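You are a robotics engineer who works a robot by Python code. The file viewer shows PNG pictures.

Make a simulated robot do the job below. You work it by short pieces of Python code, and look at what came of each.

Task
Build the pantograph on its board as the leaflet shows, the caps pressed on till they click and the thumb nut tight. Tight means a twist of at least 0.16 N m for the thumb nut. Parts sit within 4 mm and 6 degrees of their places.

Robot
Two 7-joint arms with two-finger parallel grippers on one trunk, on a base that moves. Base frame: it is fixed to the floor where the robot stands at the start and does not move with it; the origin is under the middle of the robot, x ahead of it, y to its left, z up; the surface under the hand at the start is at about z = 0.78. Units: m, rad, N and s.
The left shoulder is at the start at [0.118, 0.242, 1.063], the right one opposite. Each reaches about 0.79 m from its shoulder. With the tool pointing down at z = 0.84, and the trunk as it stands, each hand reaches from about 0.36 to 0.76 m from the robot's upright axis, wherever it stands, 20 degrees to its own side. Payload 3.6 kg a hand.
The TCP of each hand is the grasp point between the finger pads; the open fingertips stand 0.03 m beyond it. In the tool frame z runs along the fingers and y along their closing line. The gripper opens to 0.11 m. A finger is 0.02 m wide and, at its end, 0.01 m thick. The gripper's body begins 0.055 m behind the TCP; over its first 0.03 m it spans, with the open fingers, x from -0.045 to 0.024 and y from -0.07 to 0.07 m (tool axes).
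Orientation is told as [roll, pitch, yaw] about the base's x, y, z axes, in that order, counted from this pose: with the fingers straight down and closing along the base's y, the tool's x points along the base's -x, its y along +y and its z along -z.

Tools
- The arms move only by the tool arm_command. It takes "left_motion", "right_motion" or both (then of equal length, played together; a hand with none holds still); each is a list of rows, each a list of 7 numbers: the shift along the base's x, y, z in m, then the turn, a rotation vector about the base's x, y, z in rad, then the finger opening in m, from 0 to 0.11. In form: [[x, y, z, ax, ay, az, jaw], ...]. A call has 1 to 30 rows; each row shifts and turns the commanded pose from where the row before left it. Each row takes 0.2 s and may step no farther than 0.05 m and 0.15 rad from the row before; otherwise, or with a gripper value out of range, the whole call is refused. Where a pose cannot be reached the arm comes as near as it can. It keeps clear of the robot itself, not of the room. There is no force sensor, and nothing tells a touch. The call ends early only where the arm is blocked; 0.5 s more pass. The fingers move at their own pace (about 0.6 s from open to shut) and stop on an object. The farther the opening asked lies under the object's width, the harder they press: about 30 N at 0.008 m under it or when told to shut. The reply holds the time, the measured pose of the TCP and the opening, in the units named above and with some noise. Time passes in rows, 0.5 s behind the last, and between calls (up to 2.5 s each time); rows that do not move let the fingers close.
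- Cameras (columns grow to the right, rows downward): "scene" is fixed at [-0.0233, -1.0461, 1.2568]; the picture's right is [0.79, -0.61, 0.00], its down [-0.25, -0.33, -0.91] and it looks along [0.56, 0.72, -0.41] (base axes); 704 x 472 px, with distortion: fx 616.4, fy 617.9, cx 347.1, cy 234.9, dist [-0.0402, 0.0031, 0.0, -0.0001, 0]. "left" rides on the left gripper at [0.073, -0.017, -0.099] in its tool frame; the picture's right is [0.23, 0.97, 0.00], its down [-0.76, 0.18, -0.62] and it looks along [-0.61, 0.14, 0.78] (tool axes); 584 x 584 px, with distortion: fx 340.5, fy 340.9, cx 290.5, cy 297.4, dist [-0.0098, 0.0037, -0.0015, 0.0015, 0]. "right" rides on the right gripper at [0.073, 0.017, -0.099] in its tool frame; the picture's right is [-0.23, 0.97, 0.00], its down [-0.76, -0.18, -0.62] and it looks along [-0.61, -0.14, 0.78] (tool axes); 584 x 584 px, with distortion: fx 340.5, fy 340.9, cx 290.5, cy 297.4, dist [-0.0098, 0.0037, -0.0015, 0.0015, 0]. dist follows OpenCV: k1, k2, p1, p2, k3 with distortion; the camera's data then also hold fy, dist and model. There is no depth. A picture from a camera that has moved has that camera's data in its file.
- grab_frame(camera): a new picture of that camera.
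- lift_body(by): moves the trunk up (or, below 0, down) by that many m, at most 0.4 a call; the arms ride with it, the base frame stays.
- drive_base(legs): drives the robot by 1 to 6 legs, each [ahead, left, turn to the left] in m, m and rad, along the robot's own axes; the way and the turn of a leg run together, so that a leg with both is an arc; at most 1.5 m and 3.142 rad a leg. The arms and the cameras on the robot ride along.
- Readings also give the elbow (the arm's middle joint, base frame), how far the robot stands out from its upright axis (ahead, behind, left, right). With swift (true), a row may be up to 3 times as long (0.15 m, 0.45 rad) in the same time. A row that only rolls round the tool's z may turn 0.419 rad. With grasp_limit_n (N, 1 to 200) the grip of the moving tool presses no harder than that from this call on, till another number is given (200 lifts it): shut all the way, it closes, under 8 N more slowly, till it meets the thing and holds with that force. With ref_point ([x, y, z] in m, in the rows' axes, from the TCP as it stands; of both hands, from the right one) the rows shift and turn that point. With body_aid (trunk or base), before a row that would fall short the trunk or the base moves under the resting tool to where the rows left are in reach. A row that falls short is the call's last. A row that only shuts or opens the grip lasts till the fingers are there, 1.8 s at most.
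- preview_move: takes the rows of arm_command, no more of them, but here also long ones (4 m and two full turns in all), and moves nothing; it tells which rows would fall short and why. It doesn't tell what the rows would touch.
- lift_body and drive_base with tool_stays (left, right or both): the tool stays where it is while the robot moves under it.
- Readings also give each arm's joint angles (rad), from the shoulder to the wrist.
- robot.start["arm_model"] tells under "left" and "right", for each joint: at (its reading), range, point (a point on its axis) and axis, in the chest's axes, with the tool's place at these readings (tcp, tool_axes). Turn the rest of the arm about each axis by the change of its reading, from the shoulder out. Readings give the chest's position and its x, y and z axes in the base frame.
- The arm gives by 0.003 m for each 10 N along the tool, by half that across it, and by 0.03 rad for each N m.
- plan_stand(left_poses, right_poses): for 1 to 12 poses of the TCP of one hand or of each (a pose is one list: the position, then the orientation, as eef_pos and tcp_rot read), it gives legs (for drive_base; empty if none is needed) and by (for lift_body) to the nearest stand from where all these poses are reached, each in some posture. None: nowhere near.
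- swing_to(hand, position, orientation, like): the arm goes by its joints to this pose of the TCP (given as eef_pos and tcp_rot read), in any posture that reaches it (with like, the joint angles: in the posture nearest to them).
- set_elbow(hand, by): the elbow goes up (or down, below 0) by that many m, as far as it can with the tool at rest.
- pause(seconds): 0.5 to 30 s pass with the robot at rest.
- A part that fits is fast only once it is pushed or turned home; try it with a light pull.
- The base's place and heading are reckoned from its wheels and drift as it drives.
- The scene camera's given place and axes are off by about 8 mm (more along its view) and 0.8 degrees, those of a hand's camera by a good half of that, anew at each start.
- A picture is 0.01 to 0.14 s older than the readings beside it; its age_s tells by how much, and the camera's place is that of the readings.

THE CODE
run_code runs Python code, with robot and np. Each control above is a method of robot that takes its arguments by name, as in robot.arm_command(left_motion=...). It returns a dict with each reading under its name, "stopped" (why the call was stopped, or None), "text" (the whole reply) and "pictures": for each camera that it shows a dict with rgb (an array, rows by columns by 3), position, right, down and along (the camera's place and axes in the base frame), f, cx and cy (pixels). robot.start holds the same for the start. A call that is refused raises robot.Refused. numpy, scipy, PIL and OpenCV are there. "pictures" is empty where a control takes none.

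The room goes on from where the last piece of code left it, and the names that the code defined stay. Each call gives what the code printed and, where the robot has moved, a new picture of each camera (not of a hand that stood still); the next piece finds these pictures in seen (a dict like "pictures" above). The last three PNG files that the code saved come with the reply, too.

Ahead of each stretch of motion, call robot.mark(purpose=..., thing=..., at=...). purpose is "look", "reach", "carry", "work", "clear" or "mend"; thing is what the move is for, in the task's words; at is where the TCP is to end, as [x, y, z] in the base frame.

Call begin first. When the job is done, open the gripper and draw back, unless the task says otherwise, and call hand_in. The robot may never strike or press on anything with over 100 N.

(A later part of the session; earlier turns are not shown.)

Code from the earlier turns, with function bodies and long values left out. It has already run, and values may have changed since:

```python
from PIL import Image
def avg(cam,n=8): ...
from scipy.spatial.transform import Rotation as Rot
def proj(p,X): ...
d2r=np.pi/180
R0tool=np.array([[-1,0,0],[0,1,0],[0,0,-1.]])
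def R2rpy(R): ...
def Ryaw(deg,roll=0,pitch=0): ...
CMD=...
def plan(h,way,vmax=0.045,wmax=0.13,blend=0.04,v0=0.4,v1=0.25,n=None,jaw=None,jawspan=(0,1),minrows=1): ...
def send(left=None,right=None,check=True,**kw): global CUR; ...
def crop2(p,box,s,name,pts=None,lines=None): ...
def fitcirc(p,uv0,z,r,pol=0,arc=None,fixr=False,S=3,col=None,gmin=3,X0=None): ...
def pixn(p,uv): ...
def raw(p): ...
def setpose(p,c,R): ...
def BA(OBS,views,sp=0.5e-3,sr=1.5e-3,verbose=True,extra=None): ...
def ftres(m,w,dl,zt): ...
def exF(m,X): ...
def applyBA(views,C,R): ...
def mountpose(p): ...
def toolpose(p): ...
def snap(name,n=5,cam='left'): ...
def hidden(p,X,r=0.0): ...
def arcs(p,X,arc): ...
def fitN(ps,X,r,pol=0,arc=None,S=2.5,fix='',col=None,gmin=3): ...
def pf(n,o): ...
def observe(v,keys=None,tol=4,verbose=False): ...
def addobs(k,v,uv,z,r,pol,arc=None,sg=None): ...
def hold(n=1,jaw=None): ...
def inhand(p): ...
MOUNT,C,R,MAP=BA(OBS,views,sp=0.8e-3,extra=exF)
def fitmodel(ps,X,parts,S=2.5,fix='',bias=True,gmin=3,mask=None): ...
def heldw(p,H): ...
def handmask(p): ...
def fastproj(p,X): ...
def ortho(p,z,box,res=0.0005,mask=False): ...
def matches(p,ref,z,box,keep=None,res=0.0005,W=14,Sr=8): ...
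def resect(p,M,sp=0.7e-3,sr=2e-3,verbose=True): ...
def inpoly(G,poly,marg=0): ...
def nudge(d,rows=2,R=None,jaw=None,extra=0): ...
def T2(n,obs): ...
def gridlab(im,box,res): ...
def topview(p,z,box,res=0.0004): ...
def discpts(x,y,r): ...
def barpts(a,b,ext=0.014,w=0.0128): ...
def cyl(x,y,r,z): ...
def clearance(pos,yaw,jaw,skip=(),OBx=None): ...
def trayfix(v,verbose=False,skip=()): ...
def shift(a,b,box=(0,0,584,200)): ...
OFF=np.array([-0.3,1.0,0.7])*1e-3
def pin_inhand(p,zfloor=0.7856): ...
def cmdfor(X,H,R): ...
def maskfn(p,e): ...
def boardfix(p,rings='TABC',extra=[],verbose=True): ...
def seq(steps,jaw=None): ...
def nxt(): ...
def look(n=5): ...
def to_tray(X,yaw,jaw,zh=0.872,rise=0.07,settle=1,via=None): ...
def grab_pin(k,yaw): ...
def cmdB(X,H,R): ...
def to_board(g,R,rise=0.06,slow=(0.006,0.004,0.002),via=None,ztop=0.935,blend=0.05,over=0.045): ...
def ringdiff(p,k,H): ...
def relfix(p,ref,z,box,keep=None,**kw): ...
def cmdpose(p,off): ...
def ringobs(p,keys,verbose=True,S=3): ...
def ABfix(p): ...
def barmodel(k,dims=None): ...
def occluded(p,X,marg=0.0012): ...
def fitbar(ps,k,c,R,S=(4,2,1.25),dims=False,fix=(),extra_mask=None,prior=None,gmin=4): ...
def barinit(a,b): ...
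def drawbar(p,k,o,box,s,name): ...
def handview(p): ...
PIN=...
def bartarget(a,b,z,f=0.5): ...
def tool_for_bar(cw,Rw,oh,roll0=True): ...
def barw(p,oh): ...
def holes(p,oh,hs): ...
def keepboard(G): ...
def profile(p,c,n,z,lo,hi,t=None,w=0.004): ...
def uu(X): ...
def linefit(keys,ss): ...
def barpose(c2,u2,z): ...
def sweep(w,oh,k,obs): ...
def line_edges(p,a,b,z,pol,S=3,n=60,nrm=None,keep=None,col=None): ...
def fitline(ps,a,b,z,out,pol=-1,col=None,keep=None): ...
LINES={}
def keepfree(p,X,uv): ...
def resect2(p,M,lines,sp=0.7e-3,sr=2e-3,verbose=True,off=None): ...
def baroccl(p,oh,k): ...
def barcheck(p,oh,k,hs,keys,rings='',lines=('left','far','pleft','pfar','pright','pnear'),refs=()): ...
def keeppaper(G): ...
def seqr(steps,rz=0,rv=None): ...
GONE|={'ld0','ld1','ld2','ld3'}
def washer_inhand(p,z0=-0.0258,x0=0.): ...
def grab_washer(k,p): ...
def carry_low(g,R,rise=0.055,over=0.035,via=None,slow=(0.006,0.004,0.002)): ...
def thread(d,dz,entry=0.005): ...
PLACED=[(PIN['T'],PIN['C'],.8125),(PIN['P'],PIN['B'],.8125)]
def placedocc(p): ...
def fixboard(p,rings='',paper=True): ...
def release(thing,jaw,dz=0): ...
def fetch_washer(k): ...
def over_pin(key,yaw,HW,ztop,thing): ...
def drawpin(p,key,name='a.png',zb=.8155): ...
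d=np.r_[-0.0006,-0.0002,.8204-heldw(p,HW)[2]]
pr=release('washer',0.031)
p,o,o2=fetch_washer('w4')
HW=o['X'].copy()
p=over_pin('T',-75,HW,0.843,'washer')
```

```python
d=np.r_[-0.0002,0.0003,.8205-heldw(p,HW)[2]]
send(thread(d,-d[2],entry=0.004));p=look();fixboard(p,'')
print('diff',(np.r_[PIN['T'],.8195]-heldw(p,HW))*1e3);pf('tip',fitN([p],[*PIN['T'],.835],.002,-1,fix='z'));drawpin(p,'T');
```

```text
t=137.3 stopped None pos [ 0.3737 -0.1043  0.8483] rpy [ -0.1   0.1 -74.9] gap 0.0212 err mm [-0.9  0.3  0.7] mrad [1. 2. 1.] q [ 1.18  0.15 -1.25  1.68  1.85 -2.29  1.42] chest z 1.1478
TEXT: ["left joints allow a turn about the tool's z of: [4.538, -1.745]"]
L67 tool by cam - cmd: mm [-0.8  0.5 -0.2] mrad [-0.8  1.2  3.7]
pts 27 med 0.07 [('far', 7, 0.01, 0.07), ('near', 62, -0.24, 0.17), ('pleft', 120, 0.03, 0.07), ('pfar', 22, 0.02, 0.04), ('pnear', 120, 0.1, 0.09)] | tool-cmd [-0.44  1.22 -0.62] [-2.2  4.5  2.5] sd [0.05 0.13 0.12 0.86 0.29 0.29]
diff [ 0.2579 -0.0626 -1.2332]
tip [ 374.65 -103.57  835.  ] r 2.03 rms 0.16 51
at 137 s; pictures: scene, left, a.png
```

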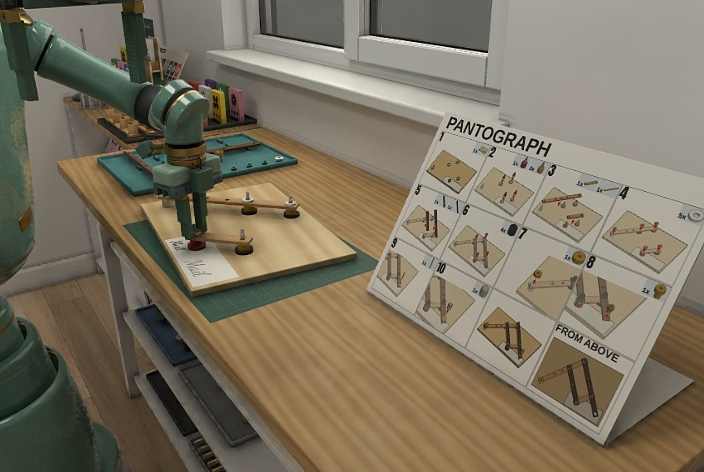

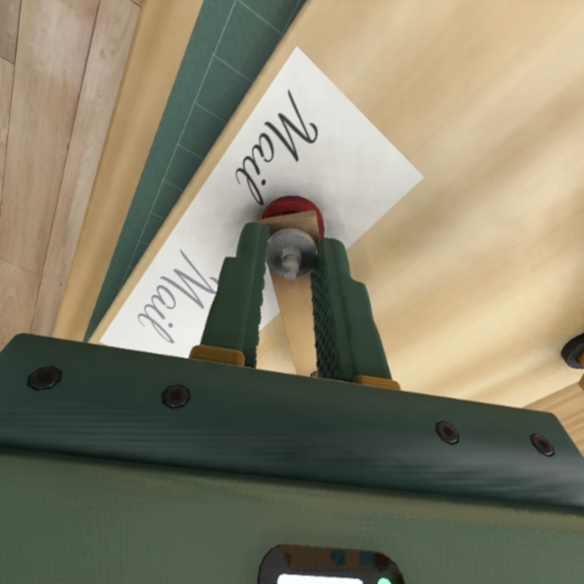

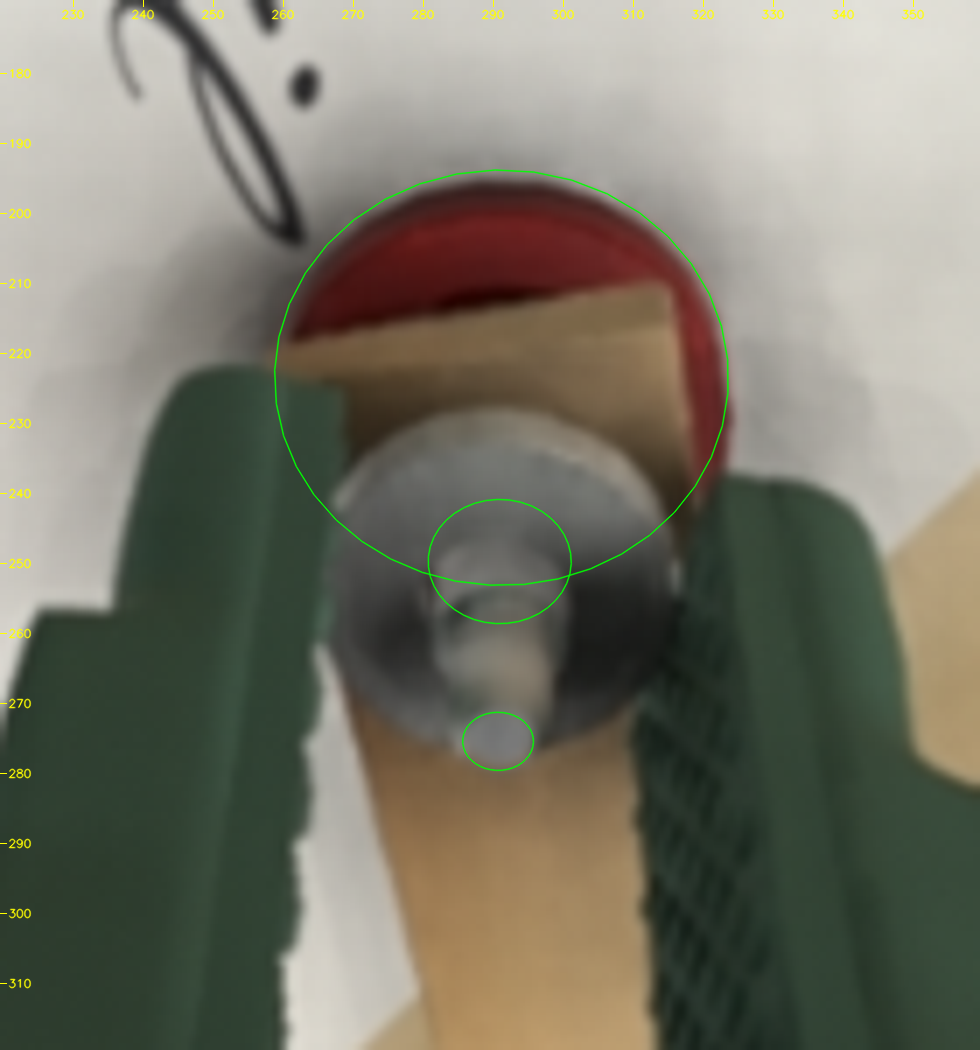

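```python
pr=release('washer',0.031);fixboard(pr,'');pf('washer on T',fitN([pr],[*PIN['T'],.8195],.011,0,(60,300),fix='z'));o=fitN([pr],[*PIN['T'],.835],.002,-1,fix='z');pf('tip',o);drawpin(pr,'T','b.png')
p,o,o2=fetch_washer('w5');HW=o['X'].copy()
OFFB=np.array([-0.4,1.2,-0.3])*1e-3
p=over_pin('C',-80,HW,0.843,'washer');fixboard(p,'');print('diff',(np.r_[PIN['C'],.835]-heldw(p,HW))*1e3);drawpin(p,'C');
```

```text
t=137.9 stopped None pos [ 0.374  -0.1046  0.8478] rpy [ -0.1   0.2 -74.9] gap 0.0311 err mm [-0.6 -0.   0.2] mrad [2. 3. 1.] q [ 1.18  0.14 -1.25  1.67  1.85 -2.29  1.42] chest z 1.1478
TEXT: ["left joints allow a turn about the tool's z of: [4.538, -1.745]"]
L68 tool by cam - cmd: mm [-0.5  0.1 -0.7] mrad [-0.2  1.8  3.8]
pts 13 med 0.13 [('far', 7, -0.05, 0.07), ('near', 62, -0.21, 0.18), ('pleft', 120, -0.01, 0.08), ('pfar', 21, 0.06, 0.06), ('pnear', 120, 0.09, 0.06)] | tool-cmd [-0.09  0.89 -1.19] [-1.3  5.1  2.8] sd [0.06 0.16 0.12 1.06 0.37 0.32]
washer on T [ 374.08 -102.75  819.5 ] r 11.28 rms 0.27 52
tip [ 375.04 -103.49  835.  ] r 2.07 rms 0.26 49
t=142.0 stopped None pos [0.7735 0.2463 0.85  ] rpy [  0.    0.2 -94.1] gap 0.0311 err mm [-0.9  1.9  0.7] mrad [ 4. -0. -1.] q [ 1.23  0.63 -0.5   0.7   1.42 -2.05 -0.63] chest z 1.1475
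TEXT: ["left joints allow a turn about the tool's z of: [2.269, -3.665]"]
L69 tool by cam - cmd: mm [-0.4  2.4  2. ] mrad [ 4.1 -0.1 -3.2]
['w5']
resect n 1 med px 0.02 moved [ 0.3  0.3 -0.1  0.4 -0.4  0.2] | tool-cmd [-0.03  2.7   1.86] [ 4.5 -0.5 -3. ]
w5 [-0.01 -0.01  0.  ] r 11.15 rms 0.10
t=143.9 stopped None pos [0.7746 0.2427 0.8224] rpy [  0.    0.2 -94.1] gap 0.0211 err mm [ 0.3 -0.8  1.2] mrad [ 4. -0. -1.] q [ 1.22  0.6  -0.51  0.62  1.36 -1.93 -0.71] chest z 1.1475
TEXT: ["left joints allow a turn about the tool's z of: [2.269, -3.665]"]
L70 tool by cam - cmd: mm [ 0.3 -0.2 -0.4] mrad [ 5.  -0.8 -0. ]
[]
washer outer [ -0.81   0.32 -24.24] r 11.11 rms 0.19 50
washer hole [ -0.87   0.23 -24.24] r 4.49 rms 0.13 58
t=148.8 stopped None pos [ 0.4304 -0.1744  0.8697] rpy [  0.   -0.1 -80. ] gap 0.0211 err mm [-0.3  0.6  2.2] mrad [-1. -0. -1.] q [ 1.27 -0.06 -1.12  1.22  1.74 -2.26  1.03] chest z 1.1472
TEXT: ["left joints allow a turn about the tool's z of: [4.014, -2.094]"]
L71 tool by cam - cmd: mm [0.1 1.6 1.4] mrad [-1.4 -0.4 -1.7]
pts 27 med 0.08 [('far', 40, -0.02, 0.12), ('near', 12, 1.2, 0.08), ('pfar', 62, -0.01, 0.1), ('pright', 120, -0.02, 0.08), ('pnear', 65, -0.22, 0.09)] | tool-cmd [-0.05  0.97  0.18] [-2.1  1.3 -1.4] sd [0.1  0.15 0.1  0.8  0.41 0.46]
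diff [-0.316   0.2847 -8.4741]
at 149 s; pictures: scene, left, b.png, a.png
```

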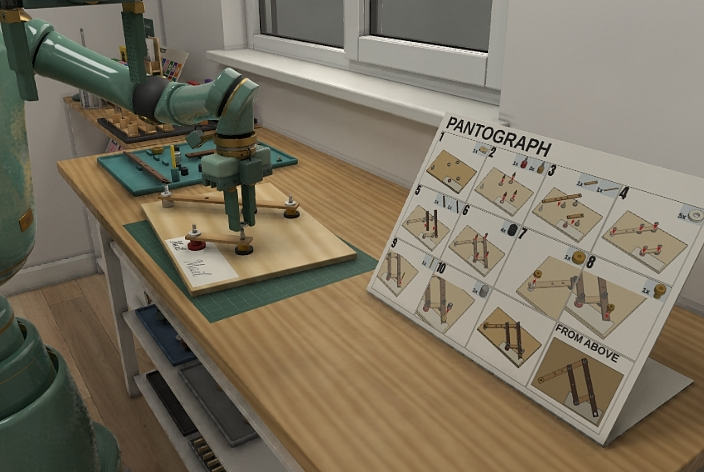

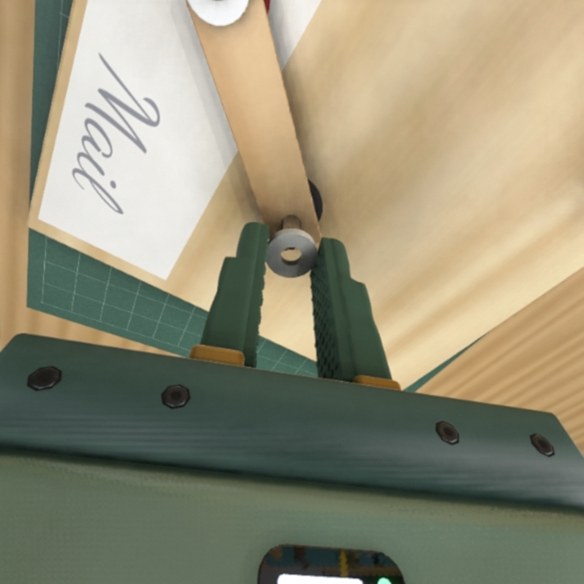

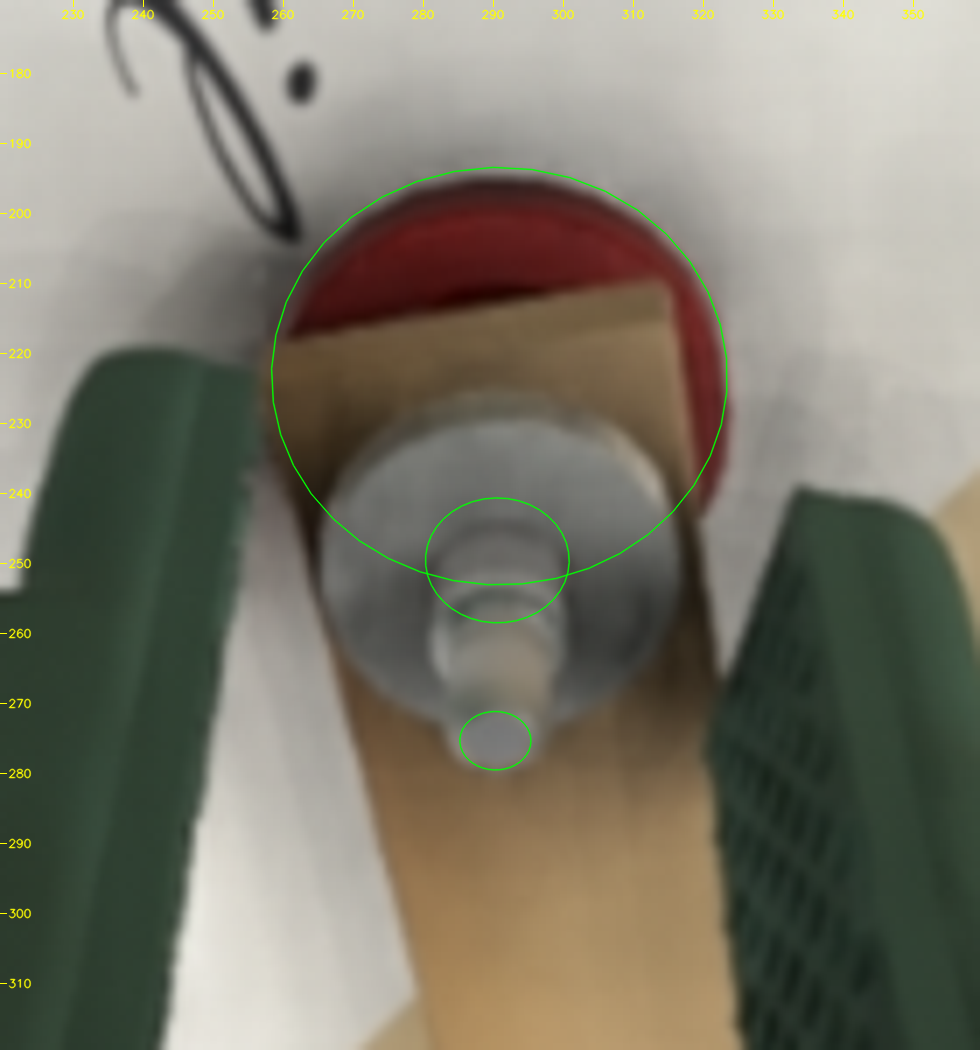

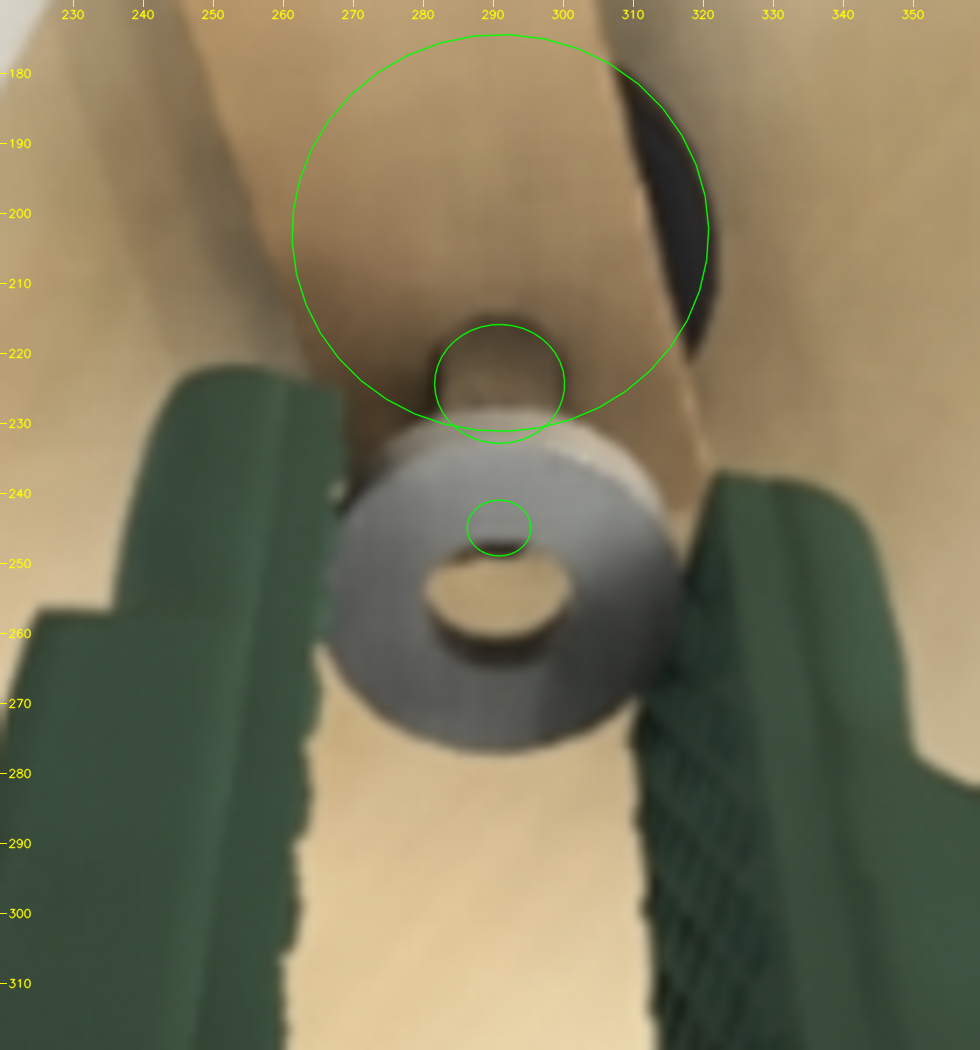

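```python
HW=np.array([-0.3,0.3,-25.1])*1e-3
d=np.r_[PIN['C'],.8209]-heldw(p,HW);print(d)
send(thread(d,-d[2],entry=0.004));p=look();fixboard(p,'')
print('diff',(np.r_[PIN['C'],.8195]-heldw(p,HW))*1e3);pf('tip',fitN([p],[*PIN['C'],.835],.002,-1,fix='z'));drawpin(p,'C');
```

```text
[-0.0004  0.0008 -0.0217]
t=150.3 stopped None pos [ 0.4304 -0.1729  0.8484] rpy [  0.   -0.1 -80. ] gap 0.0211 err mm [0.1 1.3 2.6] mrad [-1. -0. -1.] q [ 1.23 -0.06 -1.12  1.19  1.67 -2.2   0.97] chest z 1.1472
TEXT: ["left joints allow a turn about the tool's z of: [3.84, -2.094]"]
L72 tool by cam - cmd: mm [ 0.1 -0.1  0.3] mrad [ 0.6 -3.  -1.8]
pts 27 med 0.05 [('far', 27, -0.01, 0.11), ('pfar', 61, 0.02, 0.08), ('pright', 120, 0.03, 0.07), ('pnear', 65, 0.08, 0.1)] | tool-cmd [ 0.12  1.05 -0.13] [-2.5  0.1 -1.5] sd [0.08 0.13 0.09 0.78 0.34 0.42]
diff [-0.2076 -0.0725 -1.0975]
tip [ 430.57 -171.96  835.  ] r 1.96 rms 0.32 44
at 150 s; pictures: scene, left, a.png
```

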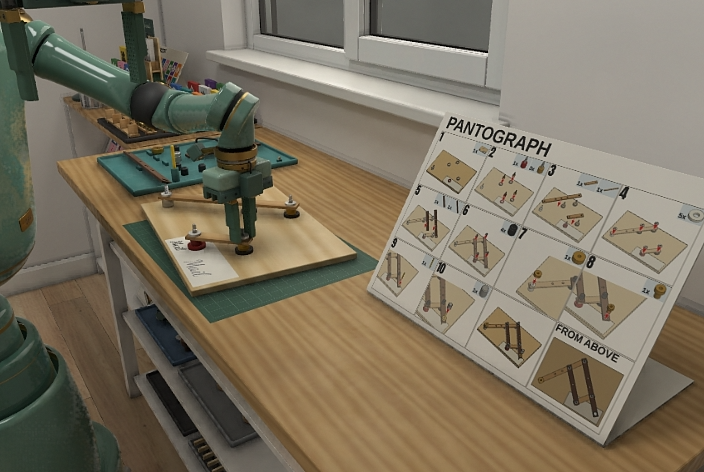

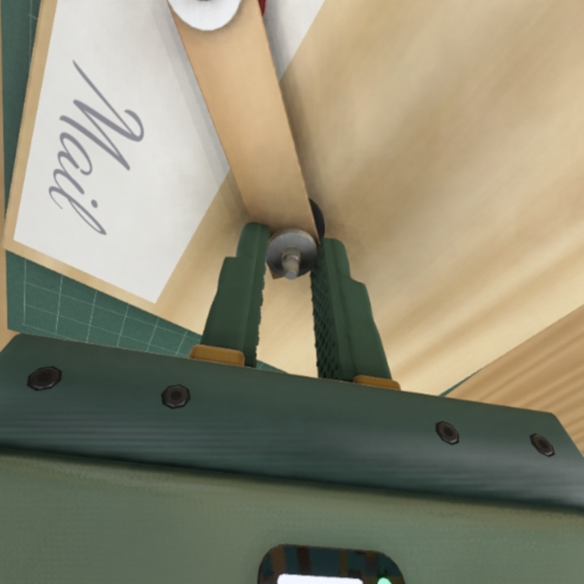

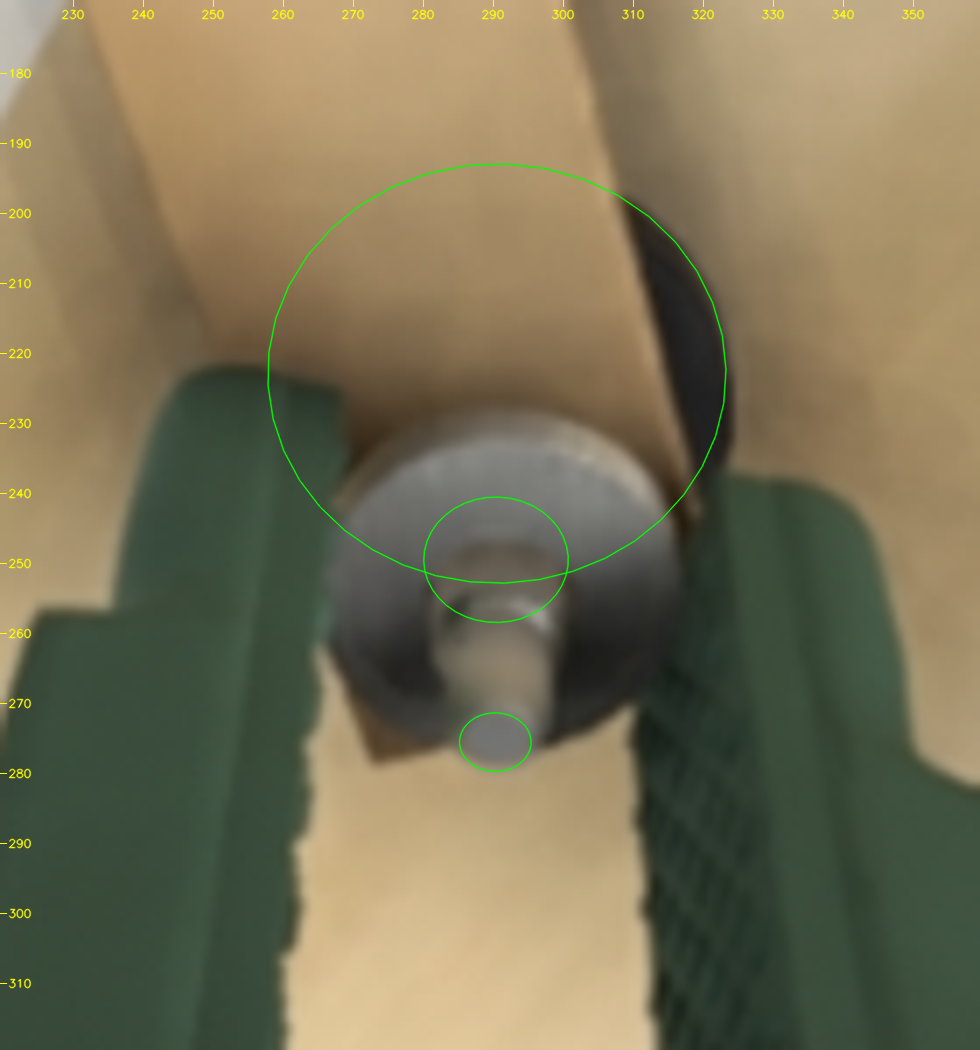

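```python
pr=release('washer',0.031);fixboard(pr,'');pf('washer on C',fitN([pr],[*PIN['C'],.8195],.011,0,(60,300),fix='z'));o=fitN([pr],[*PIN['C'],.835],.002,-1,fix='z');pf('tip',o);drawpin(pr,'C','b.png')
cs=MAP['sdb'].copy();ys=-183.9;Rs=Ryaw(ys);RH=Rs@R0tool.T
gs=cs+RH@[-0.02,0,0.023]
robot.mark(purpose='reach',thing='short dark bar',at=list(gs))
c,R,j=CMD['left'];g=gs+[0,0,0.04]-OFF
w=plan('left',[(c+[0,0,0.06],R),([0.60,0.15,0.925],Ryaw(-135)),(g+[-0.005,-0.01,0.035],Rs),(g,Rs)],blend=0.05,jaw=0.038,jawspan=(0.2,0.7),wmax=0.14);w+=[w[-1]]
print(len(w));send(w);p=look();trayfix(p['name'])
o=fitbar([p],'sd',cs,RH,fix=(3,));drawbar(p,'sd',o,(150,0,450,380),3.5,'a.png');
```

```text
t=150.9 stopped None pos [ 0.4293 -0.1746  0.8469] rpy [ -0.1  -0.1 -80. ] gap 0.0314 err mm [-1.  -0.4  1.1] mrad [-1.  1. -1.] q [ 1.23 -0.06 -1.12  1.19  1.67 -2.2   0.98] chest z 1.1472
TEXT: ["left joints allow a turn about the tool's z of: [3.84, -2.094]"]
L73 tool by cam - cmd: mm [-0.4  0.1  0.3] mrad [ 0.6 -2.4 -1.3]
pts 27 med 0.05 [('far', 27, -0.01, 0.12), ('pfar', 58, 0.03, 0.09), ('pright', 120, 0.04, 0.08), ('pnear', 66, 0.05, 0.1)] | tool-cmd [-0.51  1.1  -0.14] [-3.1  0.7 -1.1] sd [0.08 0.13 0.09 0.78 0.34 0.42]
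washer on C [ 430.28 -172.94  819.5 ] r 11.46 rms 0.67 34
tip [ 430.43 -173.22  835.  ] r 1.94 rms 0.52 34
19
t=155.5 stopped None pos [0.7188 0.3974 0.863 ] rpy [  0.3   0.  175.9] gap 0.0371 err mm [-0.9  0.5  0.1] mrad [-5.  0. -4.] q [ 0.76  0.89 -0.01  1.15  1.63 -2.34 -2.14] chest z 1.1471
TEXT: ["left joints allow a turn about the tool's z of: [0.873, -5.061]"]
L74 tool by cam - cmd: mm [-0.3  0.8  0.3] mrad [-4.5  0.5 -4.7]
['sda', 'sdb']
resect n 2 med px 0.14 moved [-0.5  0.3 -0.   0.4  0.3  1.5] | tool-cmd [-0.76  1.08  0.3 ] [-4.1  0.9 -3.2]
sd c [699.7  399.32 800.86] roll,pitch,yaw [  0.     0.09 175.97] rms 0.25 n 247 bias 0.16
at 156 s; pictures: scene, left, b.png, a.png
```

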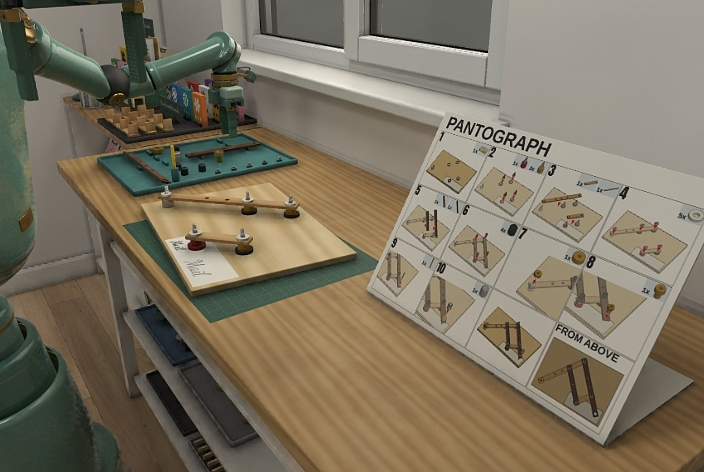

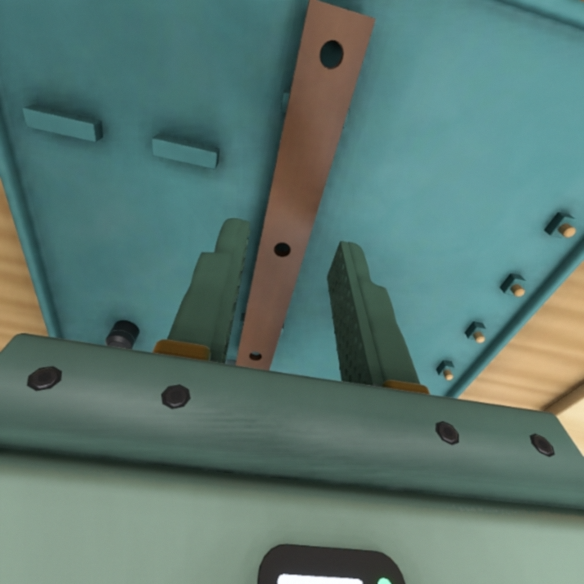

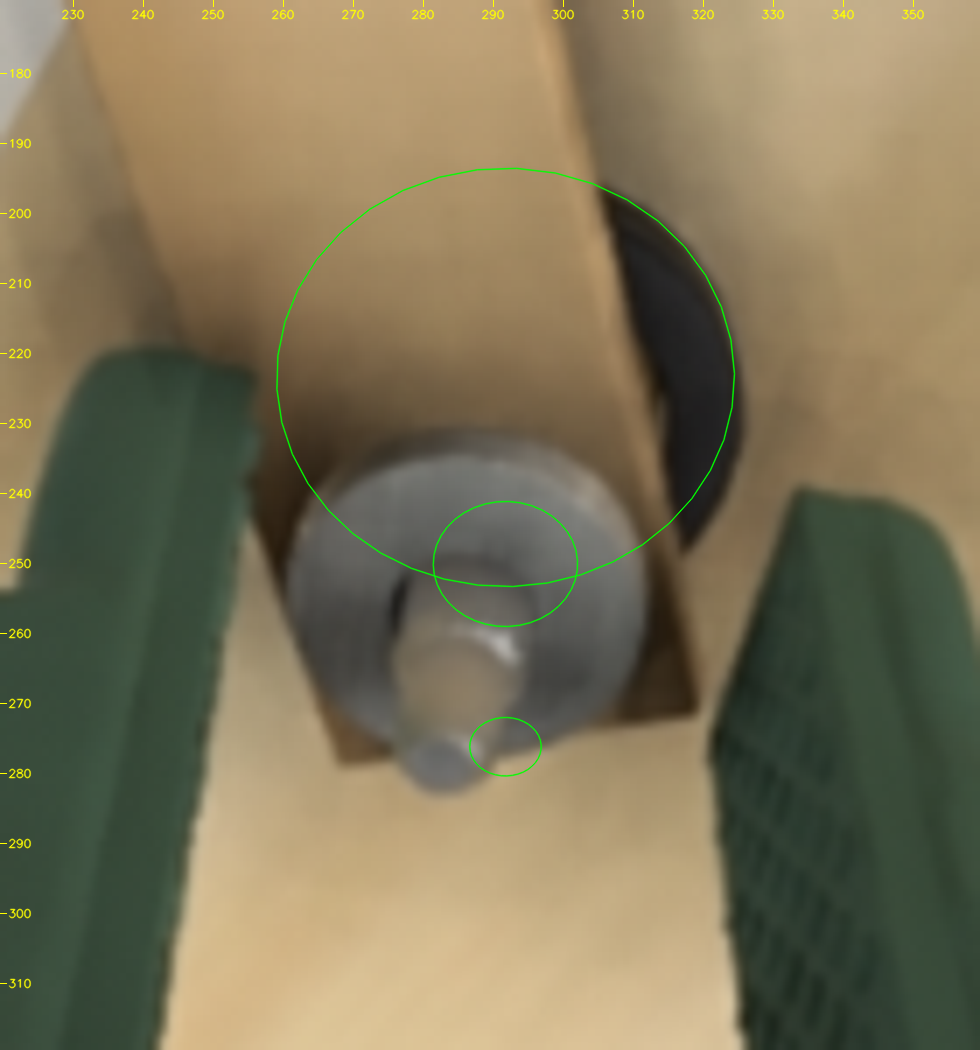

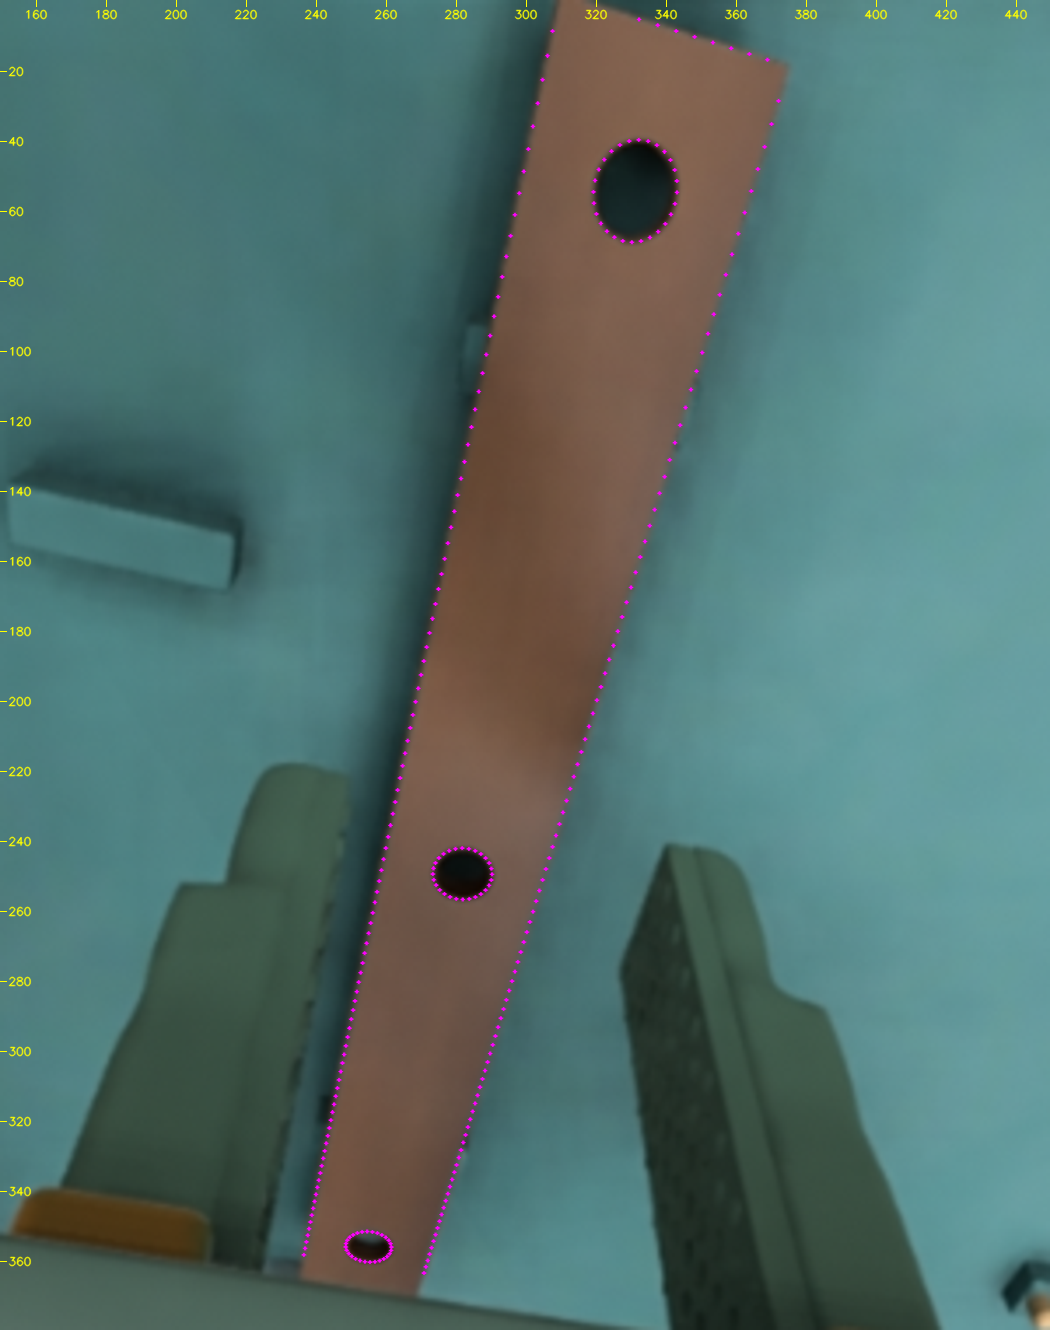

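```python
import inspect
S=avg('scene',6)
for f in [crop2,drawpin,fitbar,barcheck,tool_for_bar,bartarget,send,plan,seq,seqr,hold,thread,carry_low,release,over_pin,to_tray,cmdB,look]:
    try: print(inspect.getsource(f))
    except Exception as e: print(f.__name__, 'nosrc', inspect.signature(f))
crop2(S,(150,180,330,290),6,'s1.png')
```

```text
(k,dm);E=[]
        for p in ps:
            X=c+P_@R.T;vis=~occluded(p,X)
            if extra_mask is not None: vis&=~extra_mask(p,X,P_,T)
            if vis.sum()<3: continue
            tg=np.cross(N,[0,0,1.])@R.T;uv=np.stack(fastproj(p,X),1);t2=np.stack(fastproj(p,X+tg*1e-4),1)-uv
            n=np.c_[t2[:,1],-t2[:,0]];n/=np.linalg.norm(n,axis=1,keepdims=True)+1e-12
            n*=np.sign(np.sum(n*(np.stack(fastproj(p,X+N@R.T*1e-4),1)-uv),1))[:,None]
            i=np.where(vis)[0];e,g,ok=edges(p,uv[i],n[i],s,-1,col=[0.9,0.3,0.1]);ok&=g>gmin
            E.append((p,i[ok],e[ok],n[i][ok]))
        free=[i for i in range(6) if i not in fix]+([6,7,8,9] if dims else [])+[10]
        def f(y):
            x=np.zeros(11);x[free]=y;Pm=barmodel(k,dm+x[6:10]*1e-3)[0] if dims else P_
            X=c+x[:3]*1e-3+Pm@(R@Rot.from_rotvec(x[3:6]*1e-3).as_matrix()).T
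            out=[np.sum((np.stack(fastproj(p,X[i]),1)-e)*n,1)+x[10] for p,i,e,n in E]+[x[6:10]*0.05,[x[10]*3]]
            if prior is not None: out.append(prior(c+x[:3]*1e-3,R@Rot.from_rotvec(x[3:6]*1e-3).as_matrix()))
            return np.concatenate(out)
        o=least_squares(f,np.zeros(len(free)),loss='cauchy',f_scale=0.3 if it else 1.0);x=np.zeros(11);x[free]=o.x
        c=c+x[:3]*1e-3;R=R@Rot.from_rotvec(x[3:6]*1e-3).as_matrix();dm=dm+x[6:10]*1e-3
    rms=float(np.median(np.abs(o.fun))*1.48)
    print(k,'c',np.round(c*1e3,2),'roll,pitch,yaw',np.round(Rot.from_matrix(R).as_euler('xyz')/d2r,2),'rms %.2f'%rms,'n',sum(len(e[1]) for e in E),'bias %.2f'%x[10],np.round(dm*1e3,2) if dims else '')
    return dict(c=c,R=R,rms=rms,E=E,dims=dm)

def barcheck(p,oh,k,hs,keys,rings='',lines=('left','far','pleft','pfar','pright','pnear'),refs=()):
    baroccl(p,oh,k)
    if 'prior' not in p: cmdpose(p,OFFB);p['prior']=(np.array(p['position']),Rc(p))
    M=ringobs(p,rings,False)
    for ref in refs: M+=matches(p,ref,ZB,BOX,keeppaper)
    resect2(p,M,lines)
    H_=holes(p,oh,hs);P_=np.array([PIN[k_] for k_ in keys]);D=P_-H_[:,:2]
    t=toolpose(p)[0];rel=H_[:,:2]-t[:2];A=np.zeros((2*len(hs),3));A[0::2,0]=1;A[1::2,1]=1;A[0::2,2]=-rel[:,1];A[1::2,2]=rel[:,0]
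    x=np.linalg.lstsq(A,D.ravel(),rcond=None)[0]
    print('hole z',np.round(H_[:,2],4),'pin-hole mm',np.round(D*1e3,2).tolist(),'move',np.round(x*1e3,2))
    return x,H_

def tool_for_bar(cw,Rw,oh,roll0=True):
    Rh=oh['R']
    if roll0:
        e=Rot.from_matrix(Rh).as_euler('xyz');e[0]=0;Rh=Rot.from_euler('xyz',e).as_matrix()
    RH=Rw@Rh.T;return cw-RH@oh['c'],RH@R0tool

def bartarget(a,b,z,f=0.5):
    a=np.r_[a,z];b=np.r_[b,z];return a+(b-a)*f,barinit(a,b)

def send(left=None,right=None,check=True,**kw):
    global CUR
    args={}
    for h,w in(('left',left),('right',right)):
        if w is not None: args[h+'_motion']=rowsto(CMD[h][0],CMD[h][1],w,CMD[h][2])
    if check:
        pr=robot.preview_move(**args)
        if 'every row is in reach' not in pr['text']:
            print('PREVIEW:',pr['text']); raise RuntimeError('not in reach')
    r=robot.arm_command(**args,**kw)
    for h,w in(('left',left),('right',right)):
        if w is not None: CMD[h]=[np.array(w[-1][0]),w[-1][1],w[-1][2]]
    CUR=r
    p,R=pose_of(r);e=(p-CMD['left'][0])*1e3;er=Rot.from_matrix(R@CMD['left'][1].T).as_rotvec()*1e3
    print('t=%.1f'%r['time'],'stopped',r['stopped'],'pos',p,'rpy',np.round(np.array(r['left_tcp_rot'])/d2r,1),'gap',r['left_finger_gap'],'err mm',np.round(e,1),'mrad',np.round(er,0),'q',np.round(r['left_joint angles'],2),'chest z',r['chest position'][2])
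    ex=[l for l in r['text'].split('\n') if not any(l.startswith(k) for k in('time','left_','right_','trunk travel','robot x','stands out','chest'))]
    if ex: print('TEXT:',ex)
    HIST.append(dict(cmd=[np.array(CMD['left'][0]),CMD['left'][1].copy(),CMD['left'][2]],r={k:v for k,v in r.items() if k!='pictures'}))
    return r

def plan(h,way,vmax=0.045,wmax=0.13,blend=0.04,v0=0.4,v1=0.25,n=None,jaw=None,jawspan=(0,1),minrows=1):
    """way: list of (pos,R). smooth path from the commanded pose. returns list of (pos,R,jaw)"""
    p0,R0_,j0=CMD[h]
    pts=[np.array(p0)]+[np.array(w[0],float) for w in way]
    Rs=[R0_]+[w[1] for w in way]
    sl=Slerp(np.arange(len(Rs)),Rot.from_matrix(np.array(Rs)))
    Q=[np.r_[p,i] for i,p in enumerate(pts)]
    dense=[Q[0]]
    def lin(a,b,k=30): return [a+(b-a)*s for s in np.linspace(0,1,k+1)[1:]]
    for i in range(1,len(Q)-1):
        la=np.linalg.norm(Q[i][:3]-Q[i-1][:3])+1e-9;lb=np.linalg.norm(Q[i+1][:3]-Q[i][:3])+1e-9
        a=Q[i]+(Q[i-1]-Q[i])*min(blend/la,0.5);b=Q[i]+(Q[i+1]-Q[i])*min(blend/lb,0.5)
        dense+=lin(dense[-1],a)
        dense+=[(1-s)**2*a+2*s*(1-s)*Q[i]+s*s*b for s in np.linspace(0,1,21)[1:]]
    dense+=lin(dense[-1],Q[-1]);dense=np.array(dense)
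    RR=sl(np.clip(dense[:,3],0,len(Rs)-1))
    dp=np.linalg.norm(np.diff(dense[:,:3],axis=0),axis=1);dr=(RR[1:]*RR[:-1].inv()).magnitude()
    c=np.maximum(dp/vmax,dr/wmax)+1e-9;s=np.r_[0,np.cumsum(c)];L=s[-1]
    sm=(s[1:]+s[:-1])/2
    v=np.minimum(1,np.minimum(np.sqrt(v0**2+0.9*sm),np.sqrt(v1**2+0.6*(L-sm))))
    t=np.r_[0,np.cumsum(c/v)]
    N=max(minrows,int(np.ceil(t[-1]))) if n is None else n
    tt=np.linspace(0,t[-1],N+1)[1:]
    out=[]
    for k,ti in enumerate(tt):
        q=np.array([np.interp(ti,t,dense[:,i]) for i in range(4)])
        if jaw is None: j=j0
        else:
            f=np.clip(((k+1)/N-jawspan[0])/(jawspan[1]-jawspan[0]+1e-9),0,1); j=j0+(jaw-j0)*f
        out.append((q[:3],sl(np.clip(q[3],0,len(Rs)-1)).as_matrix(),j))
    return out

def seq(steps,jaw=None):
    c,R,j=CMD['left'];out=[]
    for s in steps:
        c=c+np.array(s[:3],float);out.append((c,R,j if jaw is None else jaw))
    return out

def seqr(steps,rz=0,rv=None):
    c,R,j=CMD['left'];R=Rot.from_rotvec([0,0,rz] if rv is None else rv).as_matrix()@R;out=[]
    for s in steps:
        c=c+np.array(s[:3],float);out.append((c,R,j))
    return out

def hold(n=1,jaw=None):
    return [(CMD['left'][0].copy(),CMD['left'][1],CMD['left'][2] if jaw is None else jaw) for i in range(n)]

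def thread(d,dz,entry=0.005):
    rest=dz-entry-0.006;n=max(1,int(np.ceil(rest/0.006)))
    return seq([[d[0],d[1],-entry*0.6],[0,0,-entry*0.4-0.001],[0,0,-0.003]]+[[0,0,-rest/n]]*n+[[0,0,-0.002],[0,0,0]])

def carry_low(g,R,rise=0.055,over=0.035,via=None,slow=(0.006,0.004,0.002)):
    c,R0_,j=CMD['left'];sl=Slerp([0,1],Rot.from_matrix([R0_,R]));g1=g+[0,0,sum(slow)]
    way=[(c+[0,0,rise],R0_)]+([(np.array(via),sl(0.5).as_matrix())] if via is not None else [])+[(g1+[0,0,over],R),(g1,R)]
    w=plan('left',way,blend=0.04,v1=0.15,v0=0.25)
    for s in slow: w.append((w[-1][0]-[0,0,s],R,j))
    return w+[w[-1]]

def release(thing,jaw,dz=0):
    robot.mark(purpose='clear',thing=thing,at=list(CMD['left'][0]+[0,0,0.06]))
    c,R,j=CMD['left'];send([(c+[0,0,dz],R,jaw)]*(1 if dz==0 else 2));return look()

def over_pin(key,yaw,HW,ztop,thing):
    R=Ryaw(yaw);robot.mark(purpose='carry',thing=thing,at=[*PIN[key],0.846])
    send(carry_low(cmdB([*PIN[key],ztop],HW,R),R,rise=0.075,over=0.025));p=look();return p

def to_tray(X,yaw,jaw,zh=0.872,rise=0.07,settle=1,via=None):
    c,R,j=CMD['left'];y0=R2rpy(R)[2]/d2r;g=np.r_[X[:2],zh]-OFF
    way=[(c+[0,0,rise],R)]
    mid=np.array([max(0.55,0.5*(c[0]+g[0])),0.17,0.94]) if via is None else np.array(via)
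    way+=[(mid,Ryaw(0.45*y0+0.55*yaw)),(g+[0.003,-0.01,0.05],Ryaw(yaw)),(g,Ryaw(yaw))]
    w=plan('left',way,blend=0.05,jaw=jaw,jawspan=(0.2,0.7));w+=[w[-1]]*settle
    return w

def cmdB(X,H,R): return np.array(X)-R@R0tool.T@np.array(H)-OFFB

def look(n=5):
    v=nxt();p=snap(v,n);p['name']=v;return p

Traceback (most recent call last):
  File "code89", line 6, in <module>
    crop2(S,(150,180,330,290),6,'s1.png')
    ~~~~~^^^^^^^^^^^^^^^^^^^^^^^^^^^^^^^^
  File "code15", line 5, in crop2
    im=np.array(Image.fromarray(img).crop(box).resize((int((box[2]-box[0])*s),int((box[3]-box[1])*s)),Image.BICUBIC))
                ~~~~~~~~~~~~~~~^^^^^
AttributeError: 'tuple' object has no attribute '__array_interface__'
at 156 s; pictures: none, as the robot has not moved
```

```python
S=S[0] if isinstance(S,tuple) else S
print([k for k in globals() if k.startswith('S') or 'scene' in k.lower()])
print(proj(S,np.array([[*PIN[k],z] for k in 'PABTC' for z in (0.792,0.835)])))
crop2(S,(150,180,330,290),6,'s1.png')
crop2(S,(200,215,260,260),16,'s2.png')
```

```text
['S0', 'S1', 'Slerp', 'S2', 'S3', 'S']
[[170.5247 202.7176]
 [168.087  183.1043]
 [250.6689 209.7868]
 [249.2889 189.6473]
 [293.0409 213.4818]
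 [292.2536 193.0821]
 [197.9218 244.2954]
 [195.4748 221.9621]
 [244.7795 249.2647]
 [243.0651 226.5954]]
at 156 s; pictures: s1.png, s2.png
```

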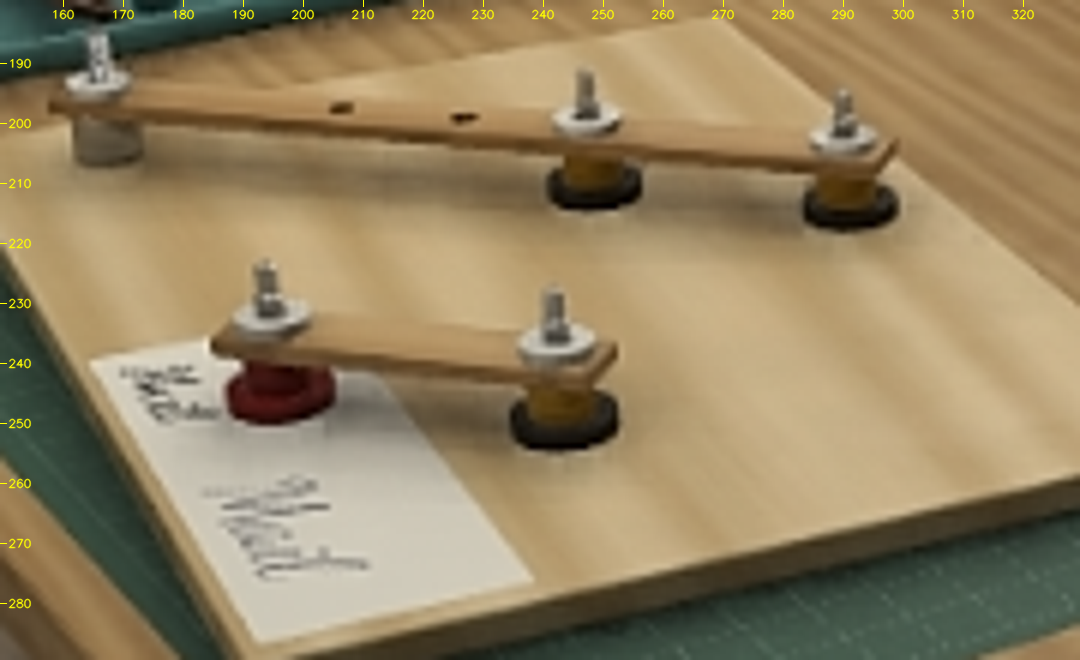

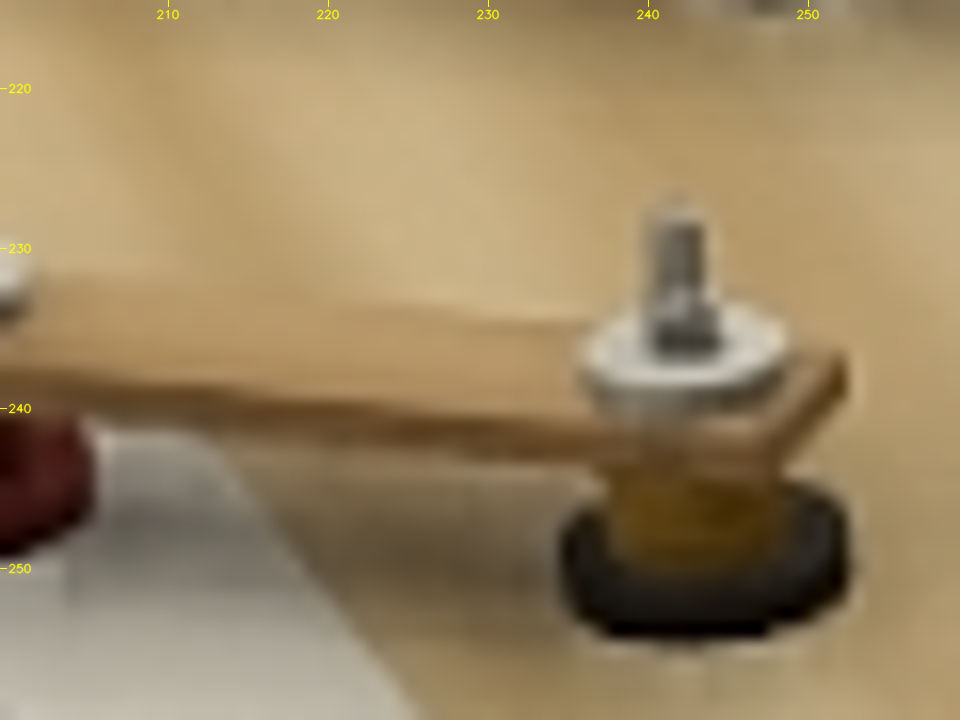

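```python
print(CMD['left'][0],R2rpy(CMD['left'][1])/d2r,CMD['left'][2]);print(o['c'],Rot.from_matrix(o['R']).as_euler('xyz')/d2r)
print(OFF,OFFB,PLACED.keys() if isinstance(PLACED,dict) else PLACED,GONE)
g=o['c']+RH@np.array([-0.02,0,0.023]);print(g,RH.round(3))
print(clearance(g,-183.9,0.038,skip=('sd',)))
Image.fromarray(p['rgb']).resize((1168,1168),Image.BICUBIC).save('a.png')
```

```text
[0.7197 0.3969 0.8629] [  0.    0.  176.1] 0.038
[0.6997 0.3993 0.8009] [  0.0001   0.0857 175.9732]
[-0.0003  0.001   0.0007] [-0.0004  0.0012 -0.0003] [(array([ 0.3747, -0.1038]), array([ 0.4305, -0.1729]), 0.8125), (array([0.4185, 0.1185]), array([ 0.5871, -0.0875]), 0.8125)] {'slb', 'll1', 'sl', 'll2', 'b2', 'sla', 'w5', 'b1', 'ld1', 'w2', 'ld3', 'll', 'w3', 'w4', 'b3', 'ld0', 'b2top', 'll0', 'w1', 'b3top', 'll3', 'ld2', 'b1top'}
[0.7197 0.398  0.8239] [[-0.998 -0.068  0.   ]
 [ 0.068 -0.998  0.   ]
 [ 0.     0.     1.   ]]
(np.float64(10.4), 'rest4')
at 156 s; pictures: a.png
```

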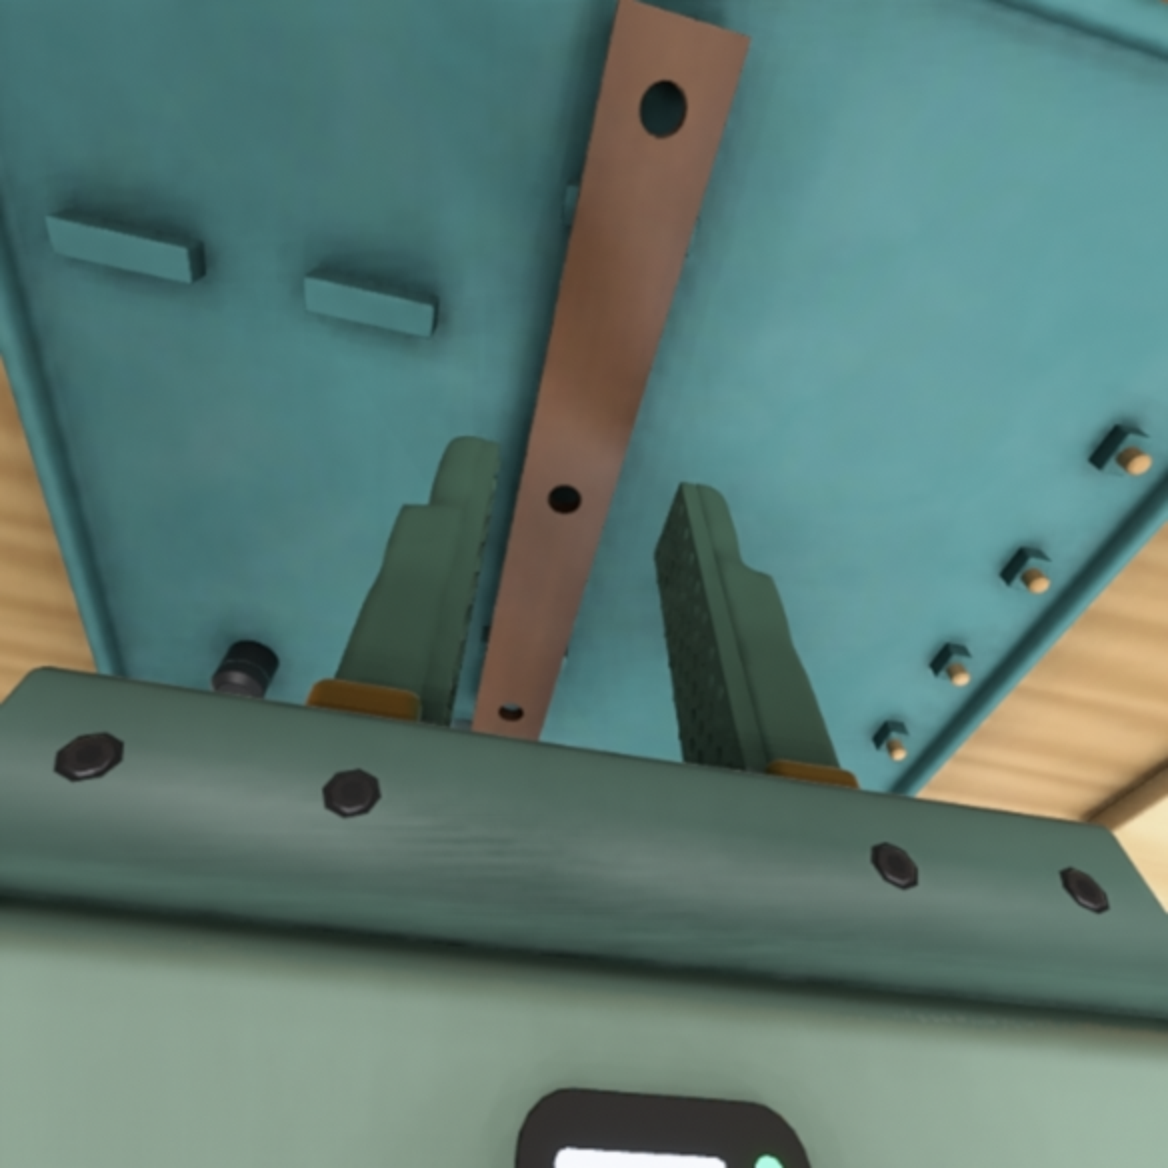

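```python
Rs=Ryaw(-184.0)
gc=g-np.array([-0.0008,0.0011,0.0003])
robot.mark(purpose='reach',thing='short dark bar',at=list(g))
w=plan('left',[(gc,Rs)],vmax=0.02,v1=0.2);w+=[(gc,Rs,0.017)]*2
send(w);p=look()
oh=fitbar([handview(p)],'sd',np.array([0.02,0,-0.023]),np.eye(3),fix=(3,4))
drawbar(handview(p),'sd',oh,(180,0,420,400),3,'a.png')
```

```text
t=157.4 stopped None pos [0.7193 0.3971 0.8245] rpy [  0.3  -0.1 175.9] gap 0.0237 err mm [-1.2  0.2  0.9] mrad [-5.  2. -2.] q [ 0.73  0.85 -0.01  1.08  1.5  -2.19 -2.27] chest z 1.1471
TEXT: ["left joints allow a turn about the tool's z of: [0.698, -6.283]"]
L75 tool by cam - cmd: mm [ 0.2  0.9 -0.3] mrad [-3.4  1.1 -1.8]
sd c [ 21.08  -0.19 -22.49] roll,pitch,yaw [ 0.    0.   -0.17] rms 0.43 n 142 bias -0.01
at 157 s; pictures: scene, left, a.png
```

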